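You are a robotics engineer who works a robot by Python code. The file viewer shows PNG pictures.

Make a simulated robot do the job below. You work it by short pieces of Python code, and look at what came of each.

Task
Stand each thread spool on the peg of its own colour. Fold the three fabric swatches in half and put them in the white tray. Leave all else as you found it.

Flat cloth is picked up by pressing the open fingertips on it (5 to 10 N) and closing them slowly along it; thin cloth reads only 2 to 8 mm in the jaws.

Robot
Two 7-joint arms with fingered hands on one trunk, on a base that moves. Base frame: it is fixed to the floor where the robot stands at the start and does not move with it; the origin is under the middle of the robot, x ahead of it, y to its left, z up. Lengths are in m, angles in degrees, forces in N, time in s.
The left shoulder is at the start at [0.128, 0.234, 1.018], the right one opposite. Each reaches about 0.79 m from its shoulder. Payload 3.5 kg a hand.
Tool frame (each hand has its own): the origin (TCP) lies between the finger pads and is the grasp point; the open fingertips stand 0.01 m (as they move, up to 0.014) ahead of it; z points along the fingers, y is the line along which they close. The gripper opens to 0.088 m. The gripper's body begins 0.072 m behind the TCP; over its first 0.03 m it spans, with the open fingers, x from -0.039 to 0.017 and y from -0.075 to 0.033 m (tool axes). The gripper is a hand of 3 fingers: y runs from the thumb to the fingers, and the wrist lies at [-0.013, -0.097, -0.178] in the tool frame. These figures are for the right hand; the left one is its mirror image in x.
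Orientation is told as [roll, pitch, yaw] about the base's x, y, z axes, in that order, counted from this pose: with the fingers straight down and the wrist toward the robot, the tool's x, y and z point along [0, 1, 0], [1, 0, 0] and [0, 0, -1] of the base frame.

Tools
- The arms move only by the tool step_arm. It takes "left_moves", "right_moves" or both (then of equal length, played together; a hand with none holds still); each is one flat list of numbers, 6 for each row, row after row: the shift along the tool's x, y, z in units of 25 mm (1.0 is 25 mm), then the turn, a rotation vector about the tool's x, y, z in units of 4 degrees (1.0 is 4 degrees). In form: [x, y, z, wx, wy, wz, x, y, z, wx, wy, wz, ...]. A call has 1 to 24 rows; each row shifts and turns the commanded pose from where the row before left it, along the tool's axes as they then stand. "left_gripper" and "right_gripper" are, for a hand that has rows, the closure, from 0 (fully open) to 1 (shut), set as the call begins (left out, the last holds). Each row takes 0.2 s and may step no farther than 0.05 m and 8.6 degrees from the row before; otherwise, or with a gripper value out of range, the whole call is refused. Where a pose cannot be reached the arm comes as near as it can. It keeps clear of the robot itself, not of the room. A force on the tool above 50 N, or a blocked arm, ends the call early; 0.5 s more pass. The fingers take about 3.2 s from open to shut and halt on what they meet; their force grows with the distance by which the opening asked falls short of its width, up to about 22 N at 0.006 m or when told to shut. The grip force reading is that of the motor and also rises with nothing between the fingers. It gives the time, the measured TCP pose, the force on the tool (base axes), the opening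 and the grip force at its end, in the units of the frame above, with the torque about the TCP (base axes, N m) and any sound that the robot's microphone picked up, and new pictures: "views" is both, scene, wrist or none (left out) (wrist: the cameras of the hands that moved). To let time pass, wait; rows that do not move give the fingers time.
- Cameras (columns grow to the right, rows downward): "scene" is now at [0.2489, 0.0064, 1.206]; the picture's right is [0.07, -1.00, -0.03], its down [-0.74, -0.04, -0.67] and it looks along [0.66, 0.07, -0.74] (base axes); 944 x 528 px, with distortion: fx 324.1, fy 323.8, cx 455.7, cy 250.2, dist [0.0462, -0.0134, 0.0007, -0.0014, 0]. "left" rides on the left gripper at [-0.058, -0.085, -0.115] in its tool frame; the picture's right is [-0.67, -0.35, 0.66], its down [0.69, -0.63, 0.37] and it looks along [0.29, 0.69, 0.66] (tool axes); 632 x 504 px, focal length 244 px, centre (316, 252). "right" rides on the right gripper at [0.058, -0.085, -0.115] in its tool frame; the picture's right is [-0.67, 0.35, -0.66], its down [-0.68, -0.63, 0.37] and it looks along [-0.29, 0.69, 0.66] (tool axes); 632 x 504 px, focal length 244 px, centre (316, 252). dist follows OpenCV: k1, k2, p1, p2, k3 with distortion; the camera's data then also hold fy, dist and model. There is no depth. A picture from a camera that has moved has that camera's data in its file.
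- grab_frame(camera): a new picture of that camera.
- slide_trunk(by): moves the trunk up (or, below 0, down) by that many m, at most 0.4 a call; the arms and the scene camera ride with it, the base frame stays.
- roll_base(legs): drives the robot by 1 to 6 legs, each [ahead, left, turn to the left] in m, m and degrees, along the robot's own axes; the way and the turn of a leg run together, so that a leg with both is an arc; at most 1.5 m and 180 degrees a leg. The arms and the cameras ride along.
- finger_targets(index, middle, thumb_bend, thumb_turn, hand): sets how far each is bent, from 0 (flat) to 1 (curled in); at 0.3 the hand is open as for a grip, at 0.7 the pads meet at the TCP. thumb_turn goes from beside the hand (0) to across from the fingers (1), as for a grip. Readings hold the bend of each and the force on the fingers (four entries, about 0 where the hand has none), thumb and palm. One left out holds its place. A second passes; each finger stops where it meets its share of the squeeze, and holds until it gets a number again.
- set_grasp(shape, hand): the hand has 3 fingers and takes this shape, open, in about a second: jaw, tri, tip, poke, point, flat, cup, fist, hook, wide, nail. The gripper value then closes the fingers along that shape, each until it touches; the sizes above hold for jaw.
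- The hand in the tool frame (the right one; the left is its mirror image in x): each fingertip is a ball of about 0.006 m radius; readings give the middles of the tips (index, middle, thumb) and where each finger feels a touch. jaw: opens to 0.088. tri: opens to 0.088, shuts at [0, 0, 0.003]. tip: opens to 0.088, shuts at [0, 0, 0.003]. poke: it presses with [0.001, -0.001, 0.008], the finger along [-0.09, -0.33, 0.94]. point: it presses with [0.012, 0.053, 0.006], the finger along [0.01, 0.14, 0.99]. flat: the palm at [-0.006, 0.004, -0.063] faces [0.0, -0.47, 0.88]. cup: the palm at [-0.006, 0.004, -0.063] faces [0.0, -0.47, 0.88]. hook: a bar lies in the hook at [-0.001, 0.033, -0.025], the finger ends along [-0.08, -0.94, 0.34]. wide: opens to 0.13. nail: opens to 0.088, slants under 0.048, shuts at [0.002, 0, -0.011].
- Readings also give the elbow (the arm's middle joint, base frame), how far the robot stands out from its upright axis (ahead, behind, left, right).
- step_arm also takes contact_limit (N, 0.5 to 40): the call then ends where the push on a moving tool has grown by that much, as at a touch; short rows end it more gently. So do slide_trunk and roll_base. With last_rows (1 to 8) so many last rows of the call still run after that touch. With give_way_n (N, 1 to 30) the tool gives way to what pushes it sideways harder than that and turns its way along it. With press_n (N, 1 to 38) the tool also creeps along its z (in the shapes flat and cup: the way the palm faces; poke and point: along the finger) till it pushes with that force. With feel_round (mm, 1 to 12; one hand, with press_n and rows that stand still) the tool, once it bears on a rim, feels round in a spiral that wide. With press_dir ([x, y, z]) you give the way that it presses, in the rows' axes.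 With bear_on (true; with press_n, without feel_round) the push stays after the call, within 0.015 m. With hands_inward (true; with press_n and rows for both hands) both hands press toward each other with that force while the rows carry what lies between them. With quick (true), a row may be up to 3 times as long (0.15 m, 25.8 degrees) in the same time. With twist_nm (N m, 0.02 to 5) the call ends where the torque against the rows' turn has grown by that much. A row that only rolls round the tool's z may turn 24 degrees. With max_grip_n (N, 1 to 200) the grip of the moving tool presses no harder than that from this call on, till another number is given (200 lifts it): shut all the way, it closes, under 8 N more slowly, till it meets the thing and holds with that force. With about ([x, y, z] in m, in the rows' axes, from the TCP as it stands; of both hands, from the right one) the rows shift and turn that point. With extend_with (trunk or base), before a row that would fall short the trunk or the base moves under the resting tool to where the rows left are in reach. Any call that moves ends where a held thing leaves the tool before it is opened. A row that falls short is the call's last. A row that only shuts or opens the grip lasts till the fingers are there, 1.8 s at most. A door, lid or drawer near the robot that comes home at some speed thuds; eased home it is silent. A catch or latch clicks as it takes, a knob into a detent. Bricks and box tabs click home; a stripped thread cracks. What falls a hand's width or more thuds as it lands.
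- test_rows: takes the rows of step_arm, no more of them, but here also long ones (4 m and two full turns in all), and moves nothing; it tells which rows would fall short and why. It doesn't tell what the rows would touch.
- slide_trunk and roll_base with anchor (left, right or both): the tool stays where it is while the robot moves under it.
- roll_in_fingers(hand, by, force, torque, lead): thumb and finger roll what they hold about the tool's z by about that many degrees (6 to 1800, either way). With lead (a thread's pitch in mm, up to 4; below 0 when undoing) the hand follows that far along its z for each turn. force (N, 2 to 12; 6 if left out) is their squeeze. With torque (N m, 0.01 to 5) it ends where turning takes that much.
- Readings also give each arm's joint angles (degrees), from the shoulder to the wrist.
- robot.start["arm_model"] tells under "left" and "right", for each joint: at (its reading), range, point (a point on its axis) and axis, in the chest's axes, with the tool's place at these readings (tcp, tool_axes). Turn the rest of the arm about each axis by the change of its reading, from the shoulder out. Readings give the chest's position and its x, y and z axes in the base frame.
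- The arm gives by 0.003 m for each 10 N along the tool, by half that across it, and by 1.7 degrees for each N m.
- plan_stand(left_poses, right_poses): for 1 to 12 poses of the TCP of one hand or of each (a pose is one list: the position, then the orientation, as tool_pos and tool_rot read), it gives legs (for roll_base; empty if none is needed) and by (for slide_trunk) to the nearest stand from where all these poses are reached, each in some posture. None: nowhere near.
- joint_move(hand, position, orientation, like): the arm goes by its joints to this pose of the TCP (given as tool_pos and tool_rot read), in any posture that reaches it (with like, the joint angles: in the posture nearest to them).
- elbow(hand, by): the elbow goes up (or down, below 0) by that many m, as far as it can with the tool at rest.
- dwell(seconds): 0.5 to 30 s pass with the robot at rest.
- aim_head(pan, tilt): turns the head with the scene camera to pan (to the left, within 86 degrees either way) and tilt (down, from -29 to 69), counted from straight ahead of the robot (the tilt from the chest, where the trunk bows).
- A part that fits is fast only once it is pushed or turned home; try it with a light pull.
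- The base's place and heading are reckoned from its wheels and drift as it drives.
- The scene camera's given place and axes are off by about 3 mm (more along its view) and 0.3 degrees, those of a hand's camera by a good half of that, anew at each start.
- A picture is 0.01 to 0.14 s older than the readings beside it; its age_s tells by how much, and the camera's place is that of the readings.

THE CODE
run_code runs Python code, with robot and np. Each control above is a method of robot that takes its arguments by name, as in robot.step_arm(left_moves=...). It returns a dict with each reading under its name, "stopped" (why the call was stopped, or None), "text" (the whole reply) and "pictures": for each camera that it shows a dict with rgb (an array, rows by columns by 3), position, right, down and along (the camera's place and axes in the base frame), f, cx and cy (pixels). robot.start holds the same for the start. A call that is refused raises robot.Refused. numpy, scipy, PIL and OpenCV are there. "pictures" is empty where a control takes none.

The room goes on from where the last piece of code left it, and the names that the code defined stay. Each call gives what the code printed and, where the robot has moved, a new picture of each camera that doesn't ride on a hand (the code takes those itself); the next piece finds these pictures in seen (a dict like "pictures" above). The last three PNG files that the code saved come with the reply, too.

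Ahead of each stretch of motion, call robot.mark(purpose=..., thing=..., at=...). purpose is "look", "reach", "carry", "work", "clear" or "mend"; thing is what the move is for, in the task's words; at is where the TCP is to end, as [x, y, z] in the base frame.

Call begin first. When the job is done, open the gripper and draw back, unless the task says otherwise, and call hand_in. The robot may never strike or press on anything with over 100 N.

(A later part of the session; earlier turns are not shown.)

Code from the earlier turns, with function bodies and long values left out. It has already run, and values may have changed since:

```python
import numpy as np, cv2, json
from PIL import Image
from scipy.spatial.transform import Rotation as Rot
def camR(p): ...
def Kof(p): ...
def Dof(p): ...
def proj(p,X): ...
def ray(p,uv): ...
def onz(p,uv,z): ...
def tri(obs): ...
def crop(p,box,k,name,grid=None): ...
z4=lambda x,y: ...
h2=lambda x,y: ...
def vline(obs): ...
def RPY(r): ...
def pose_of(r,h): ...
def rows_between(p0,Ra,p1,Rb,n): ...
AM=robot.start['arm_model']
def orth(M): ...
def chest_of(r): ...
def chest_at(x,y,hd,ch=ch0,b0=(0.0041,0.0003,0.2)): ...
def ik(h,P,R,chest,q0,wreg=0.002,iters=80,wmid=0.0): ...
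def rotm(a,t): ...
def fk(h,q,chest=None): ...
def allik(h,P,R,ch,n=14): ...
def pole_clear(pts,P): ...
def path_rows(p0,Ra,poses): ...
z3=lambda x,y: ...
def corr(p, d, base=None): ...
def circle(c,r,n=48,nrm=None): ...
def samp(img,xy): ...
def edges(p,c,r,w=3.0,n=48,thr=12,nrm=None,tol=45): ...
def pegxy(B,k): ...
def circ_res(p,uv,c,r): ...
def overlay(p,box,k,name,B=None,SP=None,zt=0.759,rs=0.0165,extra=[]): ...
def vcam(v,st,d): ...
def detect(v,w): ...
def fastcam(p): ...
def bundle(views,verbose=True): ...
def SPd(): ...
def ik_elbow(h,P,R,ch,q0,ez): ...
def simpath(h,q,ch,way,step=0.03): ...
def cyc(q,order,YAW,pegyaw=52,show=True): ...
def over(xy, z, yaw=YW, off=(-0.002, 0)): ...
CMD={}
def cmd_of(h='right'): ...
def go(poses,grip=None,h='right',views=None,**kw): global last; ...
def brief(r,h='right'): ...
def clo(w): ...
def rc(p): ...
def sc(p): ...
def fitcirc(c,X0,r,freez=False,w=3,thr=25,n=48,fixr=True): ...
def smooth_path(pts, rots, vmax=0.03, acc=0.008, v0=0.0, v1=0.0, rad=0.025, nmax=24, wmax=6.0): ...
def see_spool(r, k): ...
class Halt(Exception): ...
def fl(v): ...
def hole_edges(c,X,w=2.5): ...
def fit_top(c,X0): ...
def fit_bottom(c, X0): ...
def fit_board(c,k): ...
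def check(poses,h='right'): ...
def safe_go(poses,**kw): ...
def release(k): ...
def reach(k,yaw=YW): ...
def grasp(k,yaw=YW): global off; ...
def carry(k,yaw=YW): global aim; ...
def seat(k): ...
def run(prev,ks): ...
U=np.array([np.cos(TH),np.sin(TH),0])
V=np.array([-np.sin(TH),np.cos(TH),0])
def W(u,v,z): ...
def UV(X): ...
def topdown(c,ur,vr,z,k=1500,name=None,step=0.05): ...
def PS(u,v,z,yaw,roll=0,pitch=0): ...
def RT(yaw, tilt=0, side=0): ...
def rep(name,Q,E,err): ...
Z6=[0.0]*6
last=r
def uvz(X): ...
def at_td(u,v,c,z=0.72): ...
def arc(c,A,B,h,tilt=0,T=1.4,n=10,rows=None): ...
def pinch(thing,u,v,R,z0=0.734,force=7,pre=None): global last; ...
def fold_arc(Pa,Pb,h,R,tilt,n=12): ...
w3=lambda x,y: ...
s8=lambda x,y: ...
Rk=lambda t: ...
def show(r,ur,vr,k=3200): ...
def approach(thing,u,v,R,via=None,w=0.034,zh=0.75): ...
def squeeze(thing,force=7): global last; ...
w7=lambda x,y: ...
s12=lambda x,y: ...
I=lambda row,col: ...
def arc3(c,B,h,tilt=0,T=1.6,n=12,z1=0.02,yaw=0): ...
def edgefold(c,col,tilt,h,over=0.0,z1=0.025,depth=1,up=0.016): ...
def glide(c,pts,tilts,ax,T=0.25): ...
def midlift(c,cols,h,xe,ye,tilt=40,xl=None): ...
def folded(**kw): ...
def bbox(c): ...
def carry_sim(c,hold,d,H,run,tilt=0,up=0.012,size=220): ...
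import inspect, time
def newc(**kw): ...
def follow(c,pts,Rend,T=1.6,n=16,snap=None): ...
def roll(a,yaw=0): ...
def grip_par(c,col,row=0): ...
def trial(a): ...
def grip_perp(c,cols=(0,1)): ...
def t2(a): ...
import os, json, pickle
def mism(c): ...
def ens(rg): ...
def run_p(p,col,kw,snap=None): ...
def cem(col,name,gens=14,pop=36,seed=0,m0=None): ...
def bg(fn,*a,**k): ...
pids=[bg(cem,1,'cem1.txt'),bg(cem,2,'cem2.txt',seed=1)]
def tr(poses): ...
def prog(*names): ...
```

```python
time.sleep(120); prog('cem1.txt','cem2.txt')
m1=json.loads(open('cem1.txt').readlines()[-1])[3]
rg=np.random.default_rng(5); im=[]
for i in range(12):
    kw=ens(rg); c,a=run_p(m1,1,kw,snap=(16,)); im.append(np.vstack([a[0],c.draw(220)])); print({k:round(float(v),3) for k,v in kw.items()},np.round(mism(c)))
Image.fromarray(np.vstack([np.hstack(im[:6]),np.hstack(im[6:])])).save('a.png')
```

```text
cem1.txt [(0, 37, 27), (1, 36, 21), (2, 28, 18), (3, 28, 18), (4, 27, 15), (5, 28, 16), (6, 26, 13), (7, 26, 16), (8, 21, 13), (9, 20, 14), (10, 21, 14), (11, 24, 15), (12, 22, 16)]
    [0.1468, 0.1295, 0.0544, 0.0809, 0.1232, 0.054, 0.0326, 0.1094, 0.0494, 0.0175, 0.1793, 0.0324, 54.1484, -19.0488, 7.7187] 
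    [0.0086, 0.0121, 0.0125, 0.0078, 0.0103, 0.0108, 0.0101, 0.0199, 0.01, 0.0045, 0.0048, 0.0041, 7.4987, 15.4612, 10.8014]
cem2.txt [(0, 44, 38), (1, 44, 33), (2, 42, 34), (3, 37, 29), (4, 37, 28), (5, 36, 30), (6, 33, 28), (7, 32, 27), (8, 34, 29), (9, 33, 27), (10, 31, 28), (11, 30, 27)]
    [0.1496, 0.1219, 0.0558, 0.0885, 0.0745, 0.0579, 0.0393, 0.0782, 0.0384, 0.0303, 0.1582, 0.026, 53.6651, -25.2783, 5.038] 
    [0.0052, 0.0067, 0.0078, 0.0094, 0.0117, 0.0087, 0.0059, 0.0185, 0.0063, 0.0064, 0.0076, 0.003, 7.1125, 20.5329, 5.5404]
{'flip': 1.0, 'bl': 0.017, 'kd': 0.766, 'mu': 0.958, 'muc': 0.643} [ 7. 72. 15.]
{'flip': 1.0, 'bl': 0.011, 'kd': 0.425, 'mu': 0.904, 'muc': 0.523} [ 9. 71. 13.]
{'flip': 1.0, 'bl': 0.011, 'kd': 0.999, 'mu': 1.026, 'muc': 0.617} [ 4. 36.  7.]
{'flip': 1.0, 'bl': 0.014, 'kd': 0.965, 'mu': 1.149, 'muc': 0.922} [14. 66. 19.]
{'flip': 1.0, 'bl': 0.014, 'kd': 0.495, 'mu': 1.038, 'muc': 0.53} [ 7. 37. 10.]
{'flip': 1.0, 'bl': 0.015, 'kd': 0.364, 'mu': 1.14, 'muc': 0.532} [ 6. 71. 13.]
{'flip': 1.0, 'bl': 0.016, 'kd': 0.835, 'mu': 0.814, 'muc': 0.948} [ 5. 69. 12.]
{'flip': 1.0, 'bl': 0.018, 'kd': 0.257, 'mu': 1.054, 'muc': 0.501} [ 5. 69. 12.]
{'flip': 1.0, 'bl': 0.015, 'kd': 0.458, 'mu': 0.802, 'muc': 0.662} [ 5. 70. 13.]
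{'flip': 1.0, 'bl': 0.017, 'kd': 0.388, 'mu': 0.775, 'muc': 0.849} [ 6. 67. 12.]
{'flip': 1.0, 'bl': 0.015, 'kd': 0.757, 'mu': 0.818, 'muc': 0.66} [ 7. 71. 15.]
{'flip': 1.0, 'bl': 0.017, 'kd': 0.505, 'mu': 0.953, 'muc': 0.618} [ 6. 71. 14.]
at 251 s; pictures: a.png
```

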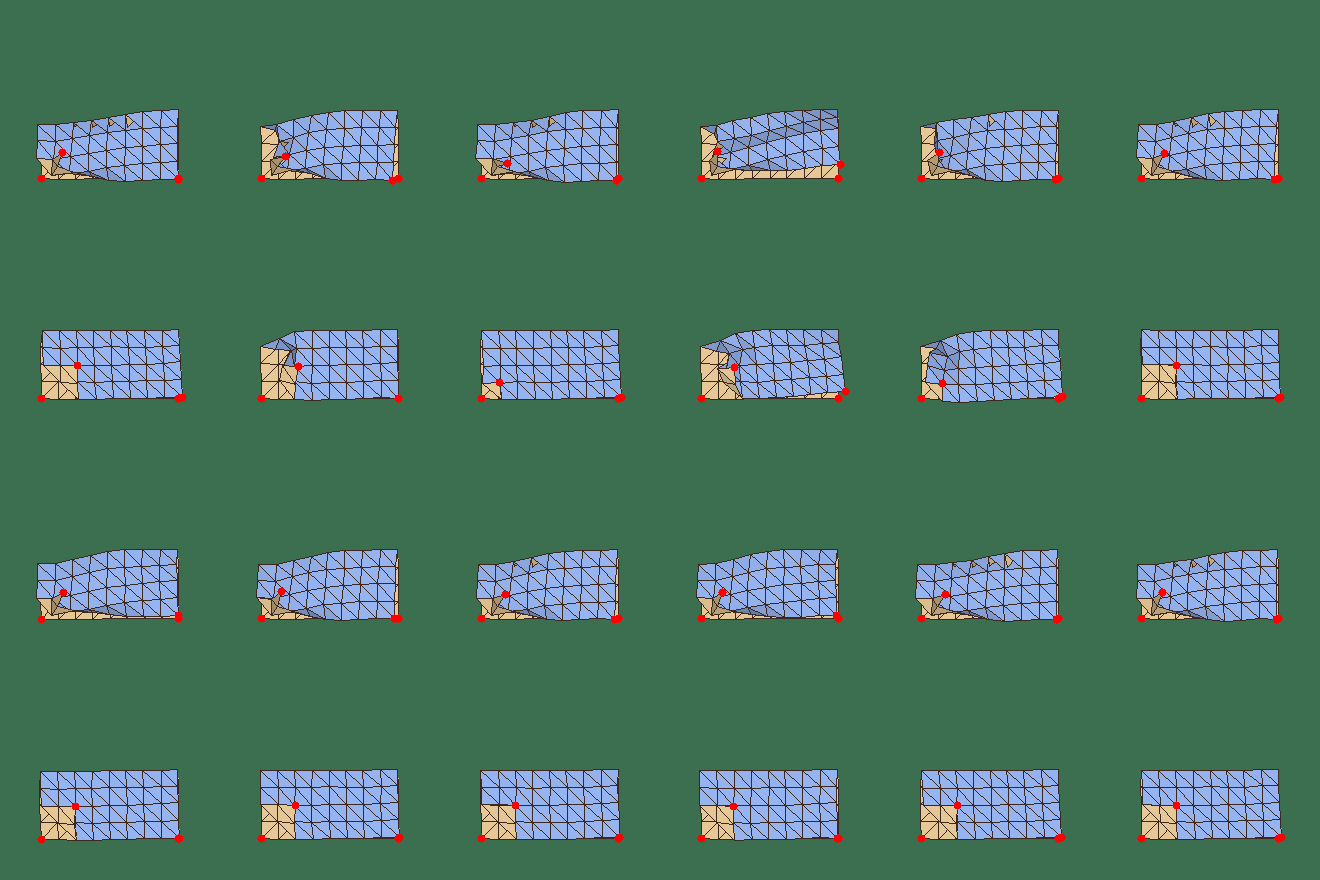

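```python
for p_ in pids:
    try: os.kill(p_,9); os.waitpid(p_,0)
    except Exception as e: pass
MM=np.array([V,U,[0,0,1.]]).T
def real_path(P0,R0,via,Rsim,n=14):
    from scipy.interpolate import CubicSpline
    P=np.array([P0]+list(via)); s=np.r_[0,np.cumsum(np.linalg.norm(np.diff(P,axis=0),axis=1))]; cs=CubicSpline(s,P,bc_type='natural')
    rv=Rot.from_matrix(MM@Rsim@MM.T).as_rotvec(); out=[]
    for i in range(1,n+1):
        t=i/n; t=0.4*t+0.6*(3*t*t-2*t**3); out.append((cs(t*s[-1]),Rot.from_rotvec(rv*t).as_matrix()@R0))
    return out
Rs=rotm([0,0,1],np.radians(-15))@rotm([1,0,0],np.radians(5))@roll(56)
via=[W(0.843,-0.025,0.772),W(0.833,-0.094,0.774),W(0.832,-0.141,0.766),W(0.888,-0.156,0.747)]
pp=real_path(W(0.881,0.014,0.729),RT(0),via,Rs)
ap_=smooth_path([CMD['right'][0],W(0.881,0.014,0.762),W(0.881,0.014,0.734)],[(0,CMD['right'][1]),(0.8,RT(0))],vmax=0.035,acc=0.007,rad=0.03)
allp=ap_[1::2]+[ap_[-1]]+pp
mg,er,E,Q,t=check(allp); print(mg,er,t); 
for (P,R),e,q in zip(allp,E,Q): print(uvz(P),'elb',uvz(e),'wr',uvz(P+R@[-0.013,-0.097,-0.178]),q.round(0))
print('tool z end',np.round([pp[-1][1][:,2]@U,pp[-1][1][:,2]@V,pp[-1][1][2,2]],2))
```

```text
8.905233684165532 0.017268212504064226 right hand would fall short: row 21 (row 21: the arm is stretched; short by 0.014 m and 2.0 degrees; the last pose is in reach with the trunk moved by -0.05 m; with extend_with the robot looks for a place from which the rows are in reach)
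[ 0.7572 -0.1693  0.8121] elb [ 0.4492 -0.3583  0.9828] wr [ 0.66   -0.1584  0.9901] [-42.  65.  58. 112.  78. -91.  94.]
[ 0.7782 -0.1382  0.8036] elb [ 0.4764 -0.3388  0.9845] wr [ 0.6805 -0.132   0.9816] [-38.  71.  52. 107.  77. -88.  93.]
[ 0.8119 -0.0883  0.7899] elb [ 0.5162 -0.3013  0.9933] wr [ 0.7141 -0.0897  0.9679] [-29.  80.  41.  99.  76. -81.  91.]
[ 0.8481 -0.0347  0.7753] elb [ 0.5537 -0.2494  1.015 ] wr [ 0.7507 -0.0442  0.9533] [-13.  91.  19.  88.  78. -69.  87.]
[0.8752 0.0054 0.7602] elb [ 0.5751 -0.2076  0.9971] wr [ 0.7782 -0.0076  0.9382] [ 15.  91.  -8.  78.  77. -68.  82.]
[0.881  0.014  0.7375] elb [ 0.5779 -0.1965  0.9725] wr [0.784  0.001  0.9155] [ 20.  86. -11.  75.  73. -68.  81.]
[0.881 0.014 0.734] elb [ 0.5779 -0.196   0.9702] wr [0.784 0.001 0.912] [ 20.  85. -11.  75.  73. -68.  81.]
[0.8749 0.0097 0.7361] elb [ 0.5742 -0.2074  0.9799] wr [ 0.7784 -0.0108  0.9136] [ 15.  88.  -9.  77.  74. -64.  81.]
[0.8664 0.0035 0.7458] elb [ 0.5685 -0.222   1.0005] wr [ 0.7707 -0.0278  0.9223] [  6.  91.  -3.  80.  77. -58.  81.]
[ 0.8566 -0.0051  0.7569] elb [ 0.5601 -0.2365  1.0261] wr [ 0.7623 -0.0495  0.9312] [-10.  95.   7.  83.  80. -49.  80.]
[ 0.8473 -0.0167  0.7674] elb [ 0.5471 -0.2584  1.0305] wr [ 0.7547 -0.0761  0.9381] [-25.  93.  22.  86.  83. -45.  76.]
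[ 0.8405 -0.0326  0.7745] elb [ 0.5304 -0.2844  1.0135] wr [ 0.7501 -0.1082  0.94  ] [-30.  86.  31.  87.  86. -44.  68.]
[ 0.8369 -0.0531  0.777 ] elb [ 0.5133 -0.3047  0.9948] wr [ 0.7494 -0.1453  0.9354] [-31.  80.  36.  86.  93. -42.  56.]
[ 0.8348 -0.0771  0.7758] elb [ 0.4964 -0.3193  0.9715] wr [ 0.7506 -0.1855  0.9256] [-30.  73.  39.  84. 103. -42.  41.]
[ 0.8317 -0.1027  0.773 ] elb [ 0.4805 -0.3275  0.9444] wr [ 0.7512 -0.2264  0.9126] [-27.  67.  43.  80. 113. -47.  28.]
[ 0.8291 -0.1263  0.7696] elb [ 0.4701 -0.328   0.9201] wr [ 0.7525 -0.2638  0.898 ] [-24.  62.  46.  75. 122. -53.  18.]
[ 0.8333 -0.143   0.7652] elb [ 0.4723 -0.3184  0.9022] wr [ 0.7607 -0.2925  0.882 ] [-19.  60.  48.  67. 130. -60.  11.]
[ 0.846  -0.1513  0.76  ] elb [ 0.4886 -0.2982  0.8919] wr [ 0.7771 -0.3107  0.8654] [-12.  61.  48.  55. 136. -68.   5.]
[ 0.8621 -0.1546  0.7547] elb [ 0.5149 -0.2684  0.8917] wr [ 0.7966 -0.3218  0.8497] [ -3.  64.  46.  40. 141. -77.   0.]
[ 0.877  -0.1556  0.7502] elb [ 0.5596 -0.2137  0.9202] wr [ 0.8143 -0.3285  0.8365] [ 15.  71.  43.  11. 143. -90.  -8.]
[ 0.888 -0.156  0.747] elb [ 0.5496 -0.2245  0.9066] wr [ 0.8273 -0.3326  0.827 ] [ 11.  68.  45.  17. 145. -89.  -5.]
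tool z end [-0.17  0.81 -0.56]
at 251 s; pictures: scene
```

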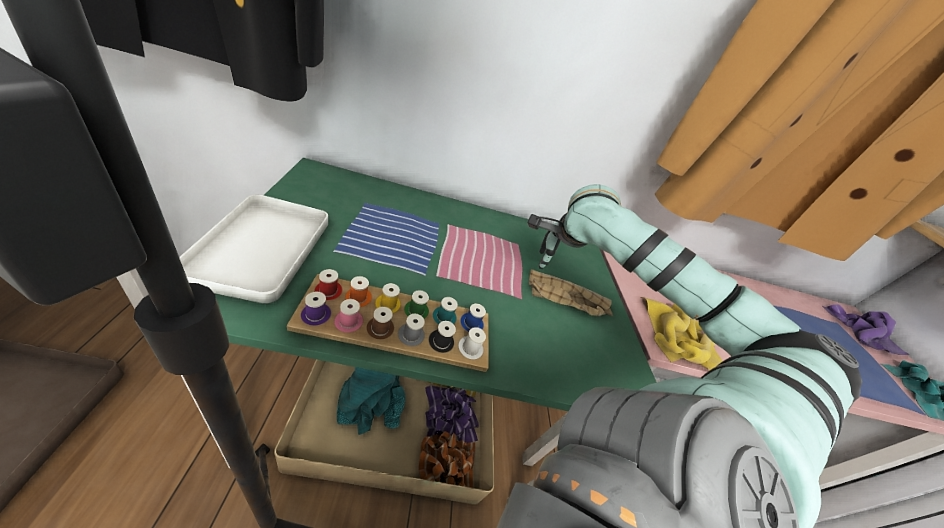

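```python
def pmap(fn,jobs):
    h=len(jobs)//2; f='pm_%d.pkl'%np.random.randint(1e9)
    pid=bg(lambda: pickle.dump([fn(j) for j in jobs[h:]],open(f,'wb')))
    a=[fn(j) for j in jobs[:h]]; os.waitpid(pid,0); b=pickle.load(open(f,'rb')); os.remove(f); return a+b
rg=np.random.default_rng(7); KW=[ens(rg) for _ in range(6)]
base=[0.149,0.132,0.058,0.08,0.122,0.058,0.033,0.121,0.05,0.0175,0.179,0.031]
ors=[(56,0,0),(65,0,0),(65,0,15),(65,0,-15),(65,20,0),(65,45,0),(45,45,0),(65,-20,-25)]
def f1(j):
    o,kw=j; c,a=run_p(base+list(o),1,kw); return mism(c),c.draw(160)
t0=time.time(); res=pmap(f1,[(o,kw) for kw in KW for o in ors])
S=np.array([r_[0] for r_ in res]).reshape(6,len(ors),3)
for i,o in enumerate(ors):
    Rr=MM@(rotm([0,0,1],np.radians(o[1]))@rotm([1,0,0],np.radians(o[2]))@roll(o[0]))@MM.T@RT(0); wr=uvz(W(0.888,-0.156,0.747)+Rr@[-0.013,-0.097,-0.178])
    print(o,S[:,i,0].round(0),S[:,i,1].round(0),'wrist',wr)
Image.fromarray(np.vstack([np.hstack([r_[1] for r_ in res[k*8:k*8+8]]) for k in range(6)])).save('a.png'); print(time.time()-t0)
```

```text
(56, 0, 0) [ 8. 12.  7. 10.  4. 10.] [72. 63. 71. 68. 36. 70.] wrist [ 0.791  -0.3108  0.8358]
(65, 0, 0) [ 8. 16. 10.  9.  4. 10.] [72. 65. 46. 65. 47. 71.] wrist [ 0.791  -0.3228  0.8104]
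(65, 0, 15) [12. 17. 10.  9.  6. 10.] [56. 61. 53. 70. 69. 60.] wrist [ 0.7779 -0.3228  0.7832]
(65, 0, -15) [ 4. 16.  4. 20.  4.  9.] [ 6. 59. 36. 66. 36. 64.] wrist [ 0.8107 -0.3228  0.8334]
(65, 20, 0) [ 5.  3.  6. 25.  4.  9.] [38. 31. 71. 76. 36. 69.] wrist [ 0.7398 -0.2796  0.8104]
(65, 45, 0) [ 7. 15.  6. 11.  7.  7.] [72. 40. 71. 22. 71. 28.] wrist [ 0.7015 -0.2054  0.8104]
(45, 45, 0) [ 9. 28.  7. 22.  8.  3.] [72. 86. 72. 72. 71. 24.] wrist [ 0.7239 -0.1829  0.8637]
(65, -20, -25) [4. 9. 4. 9. 3. 9.] [ 6. 62. 37. 65. 35. 64.] wrist [ 0.8876 -0.3337  0.8455]
35.67365384101868
at 251 s; pictures: a.png
```

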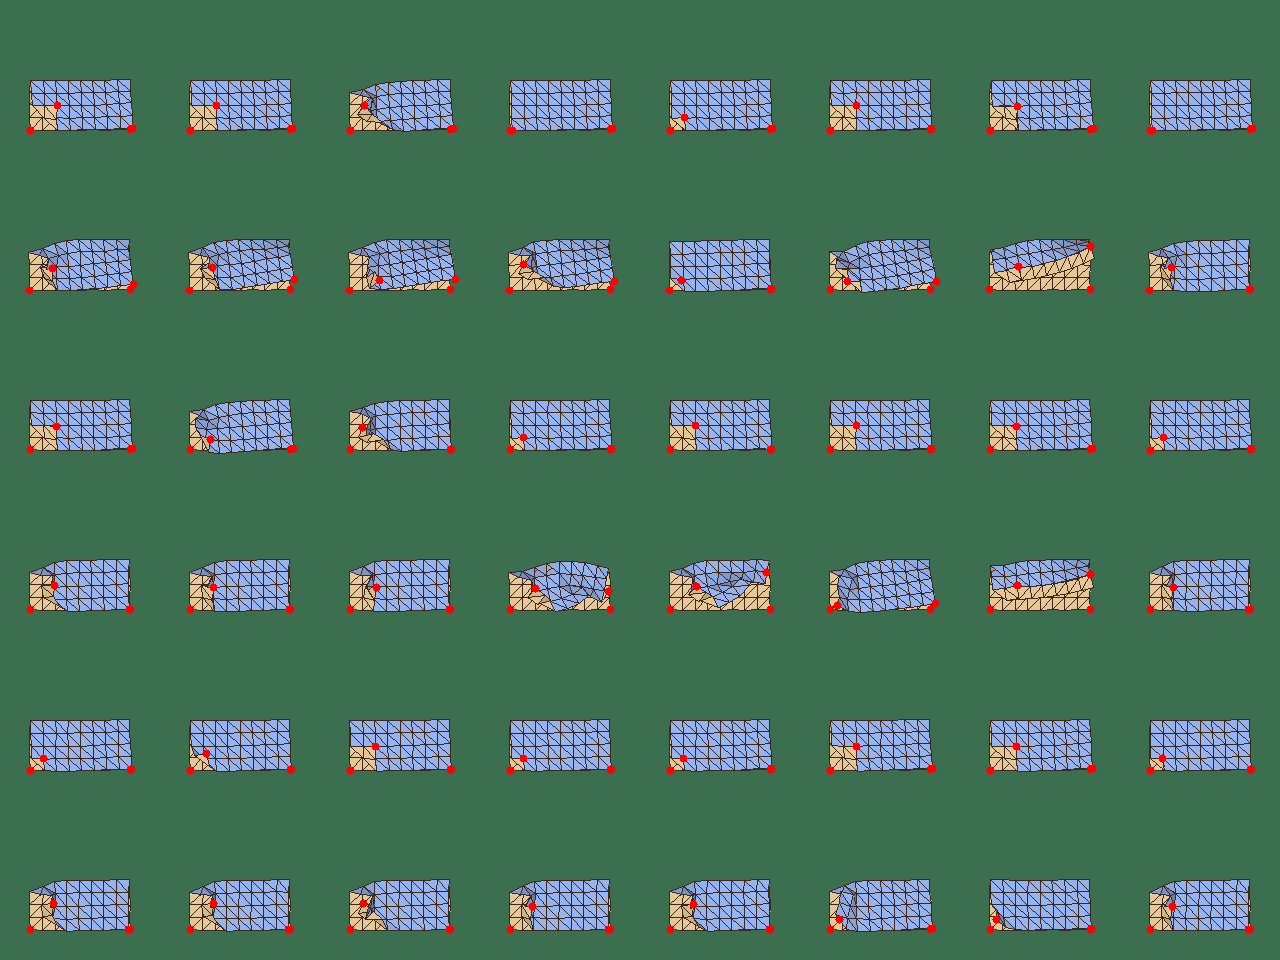

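```python
ch=chest_of(last); q0=np.array(last['right_joint angles'])
Rs=rotm([0,0,1],np.radians(10))@rotm([1,0,0],np.radians(-10))@roll(62)
via=[W(0.843,-0.025,0.772),W(0.833,-0.094,0.774),W(0.832,-0.141,0.768),W(0.888,-0.156,0.749)]
pp=real_path(W(0.881,0.014,0.729),RT(0),via,Rs)
def simq(q,poses,show=True):
    lo,hi=np.array(AM['right']['range']).T; mg=999; er=0
    for i,(P,R) in enumerate(poses):
        q,err,_,pts=ik('right',P,R,ch,q,iters=12); er=max(er,err); mg=min(mg,(q-lo).min(),(hi-q).min())
        if show and (i%3==0 or i==len(poses)-1): print('   ',uvz(P),'elb',uvz(pts[3]),q.round(0))
    return q,round(mg),round(er,4)
print(np.array(AM['right']['range']).T)
for ez in (0.88,0.92):
    o=ik_elbow('right',W(0.881,0.014,0.765),RT(0),ch,q0,ez); q=o[0] if isinstance(o,tuple) else o
    print(ez,np.round(q),simq(q,[(W(0.881,0.014,0.745),RT(0)),(W(0.881,0.014,0.729),RT(0))]+pp)[1:])
```

```text
[[ -66.  -23. -147.    2. -164. -164. -172.]
 [ 170.  147.  147.  144.  164.  164.  172.]]
    [0.881 0.014 0.745] elb [ 0.5577 -0.1682  0.8724] [ 24.  63.  19.  74.  57. -90.  68.]
    [0.8664 0.0035 0.7459] elb [ 0.5445 -0.1928  0.8643] [ 17.  61.  25.  80.  60. -89.  71.]
    [ 0.8405 -0.0325  0.7744] elb [ 0.5111 -0.2412  0.8525] [  5.  57.  42.  90.  70. -87.  73.]
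    [ 0.8318 -0.1025  0.7733] elb [ 0.4657 -0.2714  0.8282] [ -3.  48.  57.  88.  82. -79.  61.]
    [ 0.846  -0.1514  0.7623] elb [ 0.4595 -0.2659  0.8171] [ -1.  45.  66.  74.  95. -75.  48.]
    [ 0.888 -0.156  0.749] elb [ 0.4988 -0.2348  0.8308] [  8.  50.  68.  52. 101. -74.  36.]
0.88 [ 25.  64.  20.  76.  60. -93.  69.] (50, np.float64(0.0))
    [0.881 0.014 0.745] elb [ 0.5675 -0.187   0.9106] [ 21.  72.   9.  74.  65. -82.  74.]
    [0.8664 0.0035 0.7459] elb [ 0.5554 -0.2151  0.9098] [ 12.  72.  15.  80.  67. -79.  77.]
    [ 0.8405 -0.0325  0.7744] elb [ 0.5184 -0.2721  0.9052] [ -6.  67.  35.  90.  74. -74.  78.]
    [ 0.8318 -0.1025  0.7733] elb [ 0.4659 -0.3067  0.8718] [-14.  55.  50.  88.  86. -65.  63.]
    [ 0.846  -0.1514  0.7623] elb [ 0.4549 -0.2976  0.8465] [-10.  49.  58.  74. 102. -63.  46.]
    [ 0.888 -0.156  0.749] elb [ 0.4945 -0.2566  0.8454] [  2.  53.  59.  52. 110. -66.  34.]
0.92 [ 21.  74.  10.  75.  67. -85.  75.] (50, np.float64(0.0))
at 251 s; pictures: none, as the robot has not moved
```

```python
def to_rpy(R):
    R0_=RPY([0,0,0]); return [float(x) for x in Rot.from_matrix(R@R0_.T).as_euler('xyz',degrees=True)]
assert np.allclose(RPY(to_rpy(RT(20,10,-30))),RT(20,10,-30),atol=1e-6)
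def jmove(P,R,ez):
    global last
    q,e=ik_elbow('right',P,R,chest_of(last),np.array(last['right_joint angles']),ez)
    if e>0.002: raise Halt('ik')
    r=robot.joint_move(hand='right',position=fl(P),orientation=to_rpy(R),like=[float(x) for x in q]); last=r; CMD['right']=(np.array(P),R); return r
P=W(0.881,0.014,0.734)
robot.mark(purpose='reach',thing='pink fabric swatch',at=fl([P[0],P[1],0.729]))
r=jmove(W(0.881,0.014,0.765),RT(0),0.93); brief(r)
r=go([(W(0.881,0.014,z),RT(0)) for z in (0.752,0.741,0.734)],grip=clo(0.037),views='both'); brief(r)
show(r,(0.80,0.95),(-0.08,0.08),k=5000)
```

```text
t 253.1 stop None pos [0.8727, 0.124, 0.7649] [-0.1, 0.2, 6.9] err [ 0.3  0.4 -0.1] F [-0.4, -0.8, -0.3] w 0.0362 gf 0.0 [0.0, 0.0, 0.0, 0.1, 0.0, 0.0] 
   q [19.3, 76.2, 8.0, 76.0, 69.1, -83.1, 76.2] elb [0.59, -0.122, 0.933] tips [[0.0049, 0.0234, 0.0034], [-0.0096, 0.0244, 0.0028], [0.0002, -0.0255, 0.0028]]
t 254.2 stop None pos [0.8727, 0.124, 0.7336] [0.0, 0.1, 7.0] err [ 0.3  0.4 -0.4] F [0.2, -1.1, -0.7] w 0.0372 gf 0.0 [0.0, 0.0, 0.0, 0.0, 0.0, 0.1] 
   q [19.6, 73.2, 6.0, 74.3, 65.1, -79.2, 75.3] elb [0.586, -0.119, 0.918] tips [[0.0049, 0.0234, 0.0034], [-0.0105, 0.0251, 0.0032], [0.0002, -0.0255, 0.0028]]
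at 254 s; pictures: scene, c.png, b.png, a.png
```

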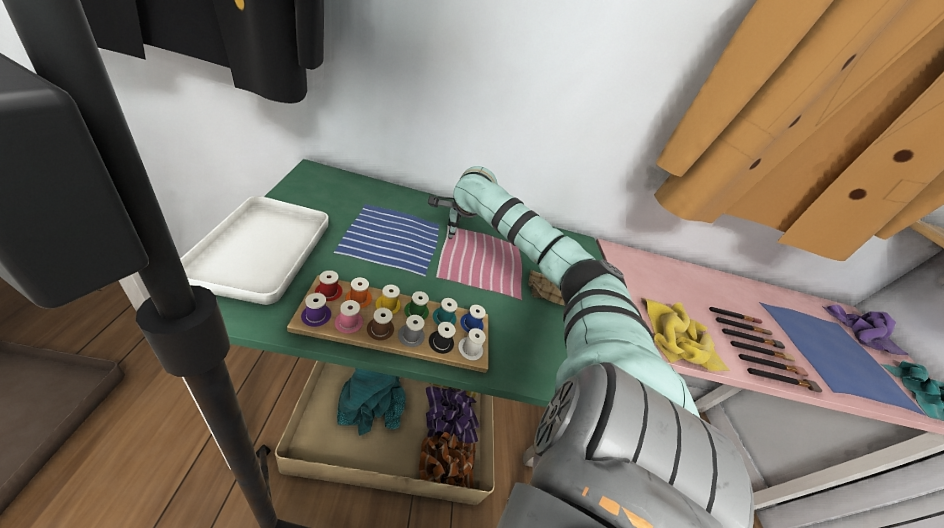

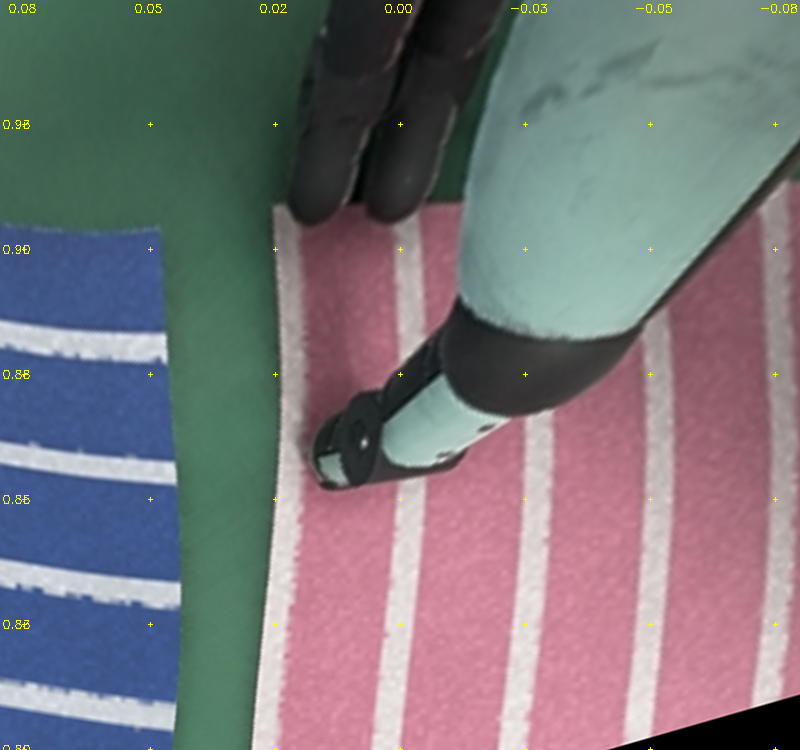

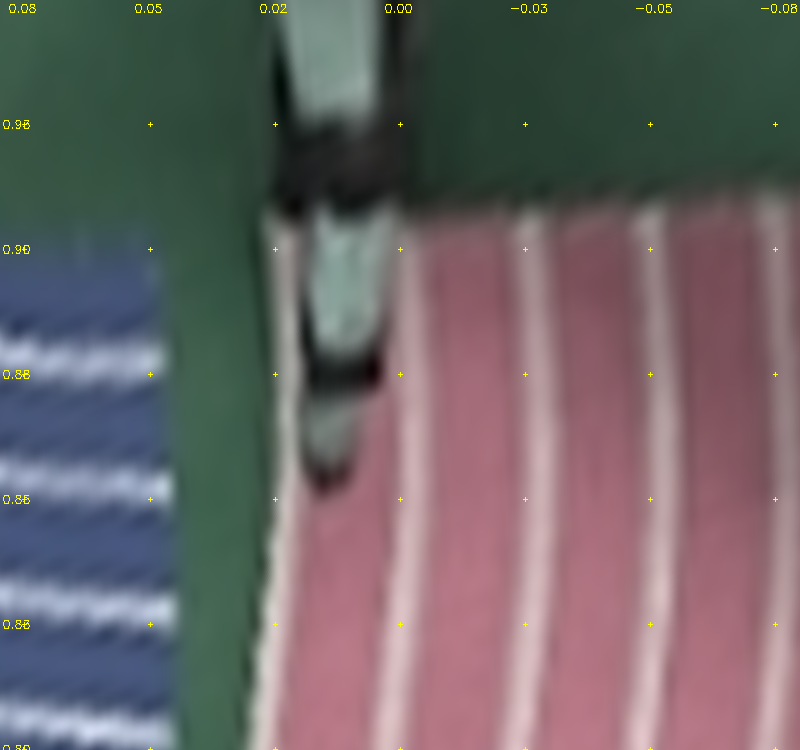

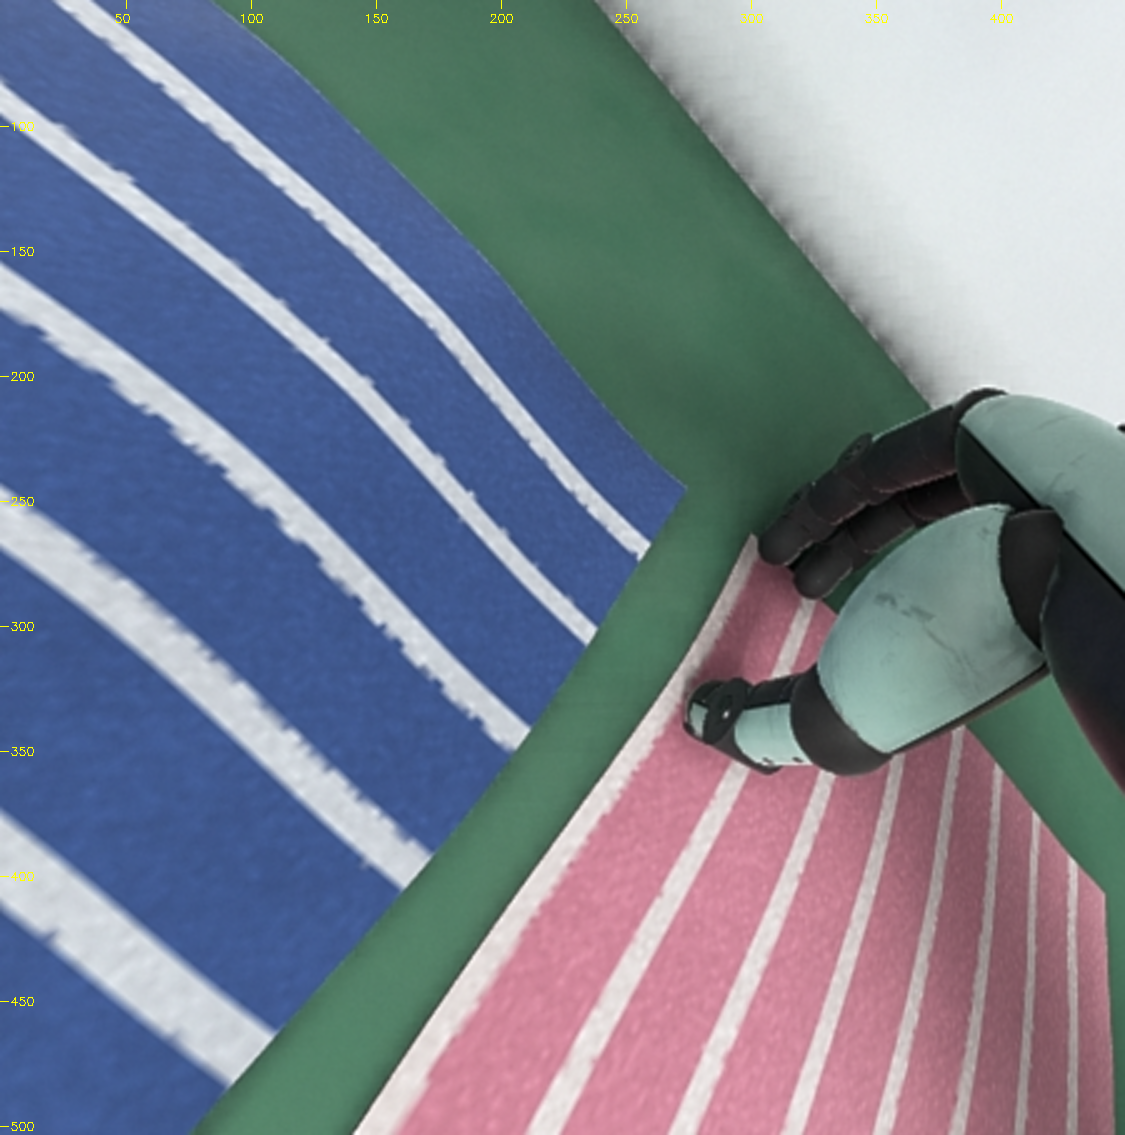

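```python
def squeeze(thing,force=7,shift=(0,0)):
    global last
    P,R=CMD['right']; P2=P+shift[0]*U+shift[1]*V; robot.mark(purpose='work',thing='pinch '+thing,at=fl([P2[0],P2[1],0.729]))
    r=robot.step_arm(right_moves=path_rows(P,R,[(P2,R)])+Z6,press_n=force); last=r; z1=r['right_tool_pos'][2]; f1=r['right_contact_force']
    r=robot.step_arm(right_moves=Z6*7,press_n=force,right_gripper=1.0,views='both'); last=r
    CMD['right']=(pose_of(r,'right')[0]-[0,0,0.003],R); print('pressed at z',z1,f1); brief(r)
    return r
r=squeeze('pink fabric swatch',shift=(-0.0015,0)); show(r,(0.80,0.95),(-0.08,0.08),k=5000)
```

```text
pressed at z 0.7306 [1.0, -1.4, 3.7]
t 258.8 stop None pos [0.8706, 0.1237, 0.7299] [0.1, -0.2, 7.0] err [0. 0. 3.] F [1.2, -0.4, 7.1] w 0.0062 gf 22.2 [0.0, 0.1, 0.0, 0.0, 0.0, 0.0] 
   q [19.1, 72.8, 5.8, 74.6, 64.2, -78.4, 75.7] elb [0.585, -0.121, 0.915] tips [[0.0049, 0.0139, 0.002], [-0.0099, 0.0143, 0.0023], [0.0, 0.0071, 0.0003]]
at 259 s; pictures: scene, c.png, b.png, a.png
```

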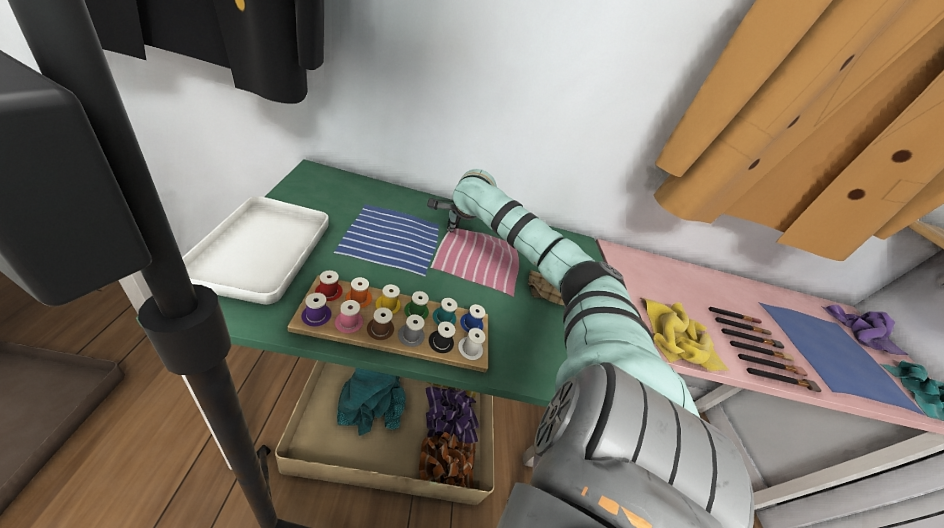

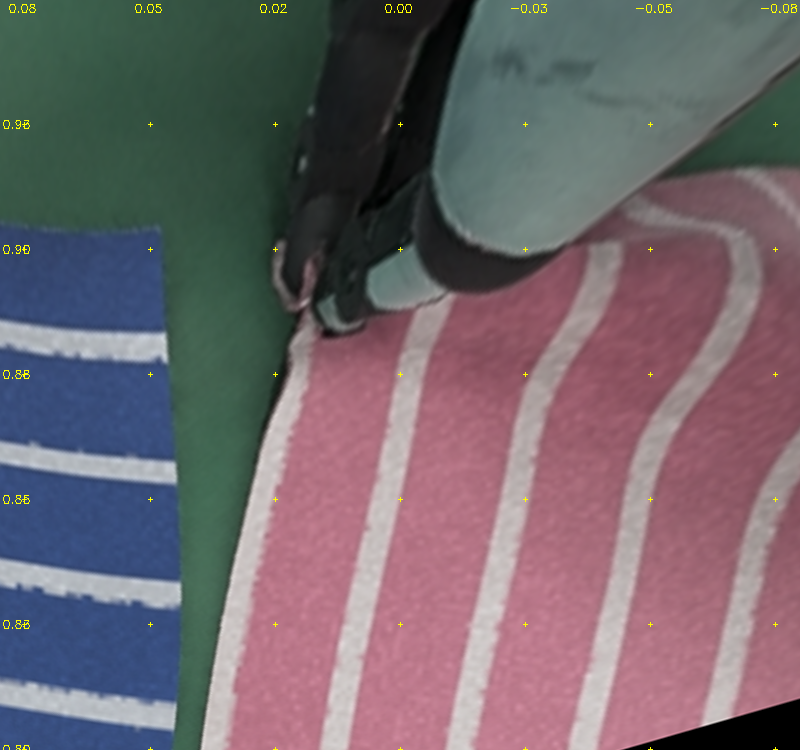

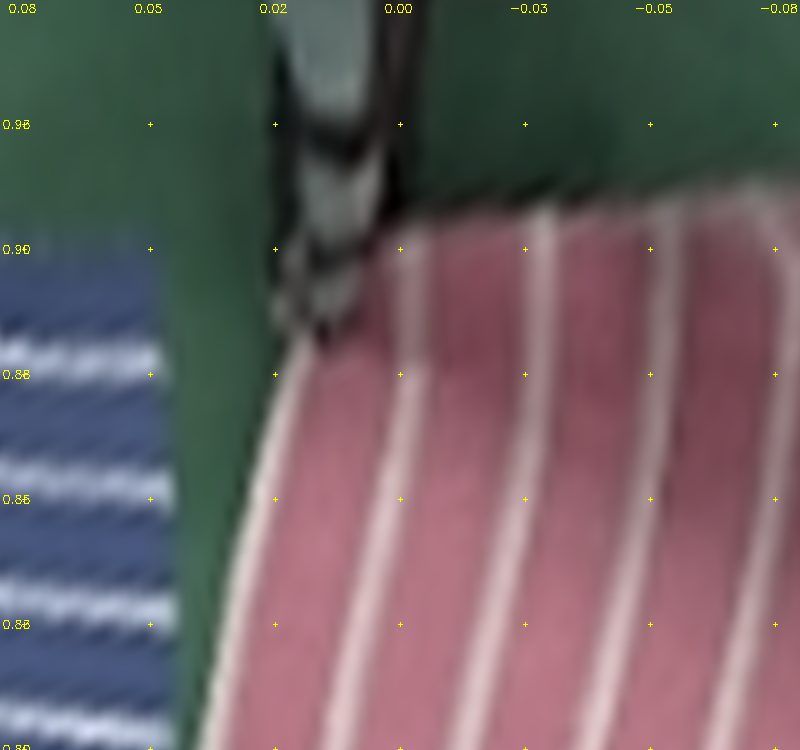

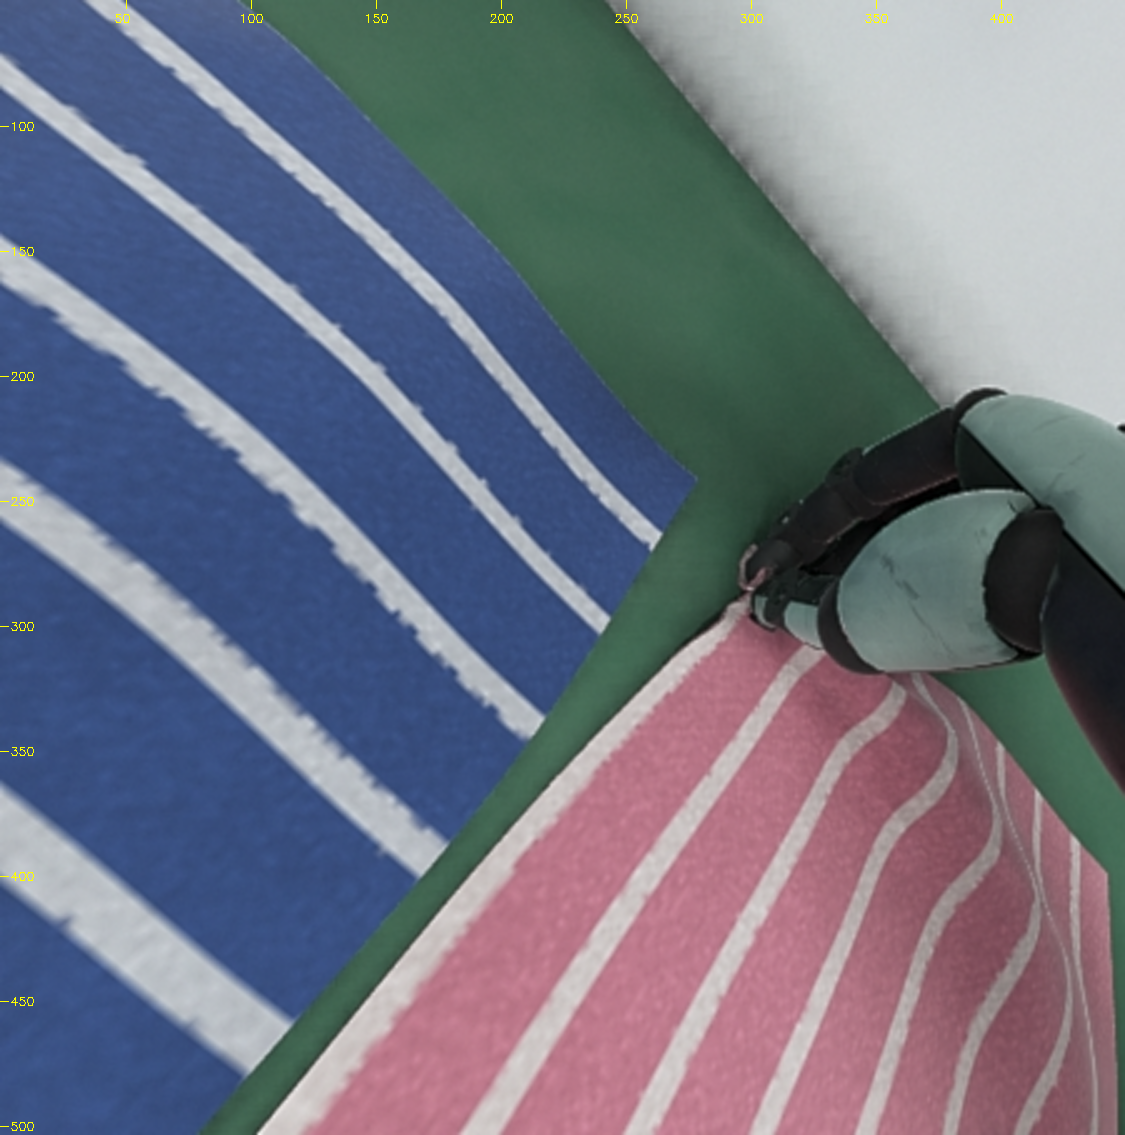

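```python
def savg(cam='scene',n=5):
    ss=[robot.grab_frame(camera=cam)['pictures'][cam] for _ in range(n)]; m=dict(ss[0]); m['rgb']=np.mean([x['rgb'] for x in ss],0).astype(np.uint8); return m
sm=savg(); topdown(sc(sm),(0.68,0.95),(-0.22,0.10),0.720,3200,'b.png',step=0.025)
topdown(rc(r['pictures']['right']),(0.68,0.95),(-0.22,0.10),0.720,3200,'c.png',step=0.025)
crop(sm,(410,200,560,320),8,'a.png',25)
```

```text
at 259 s; pictures: b.png, c.png, a.png
```

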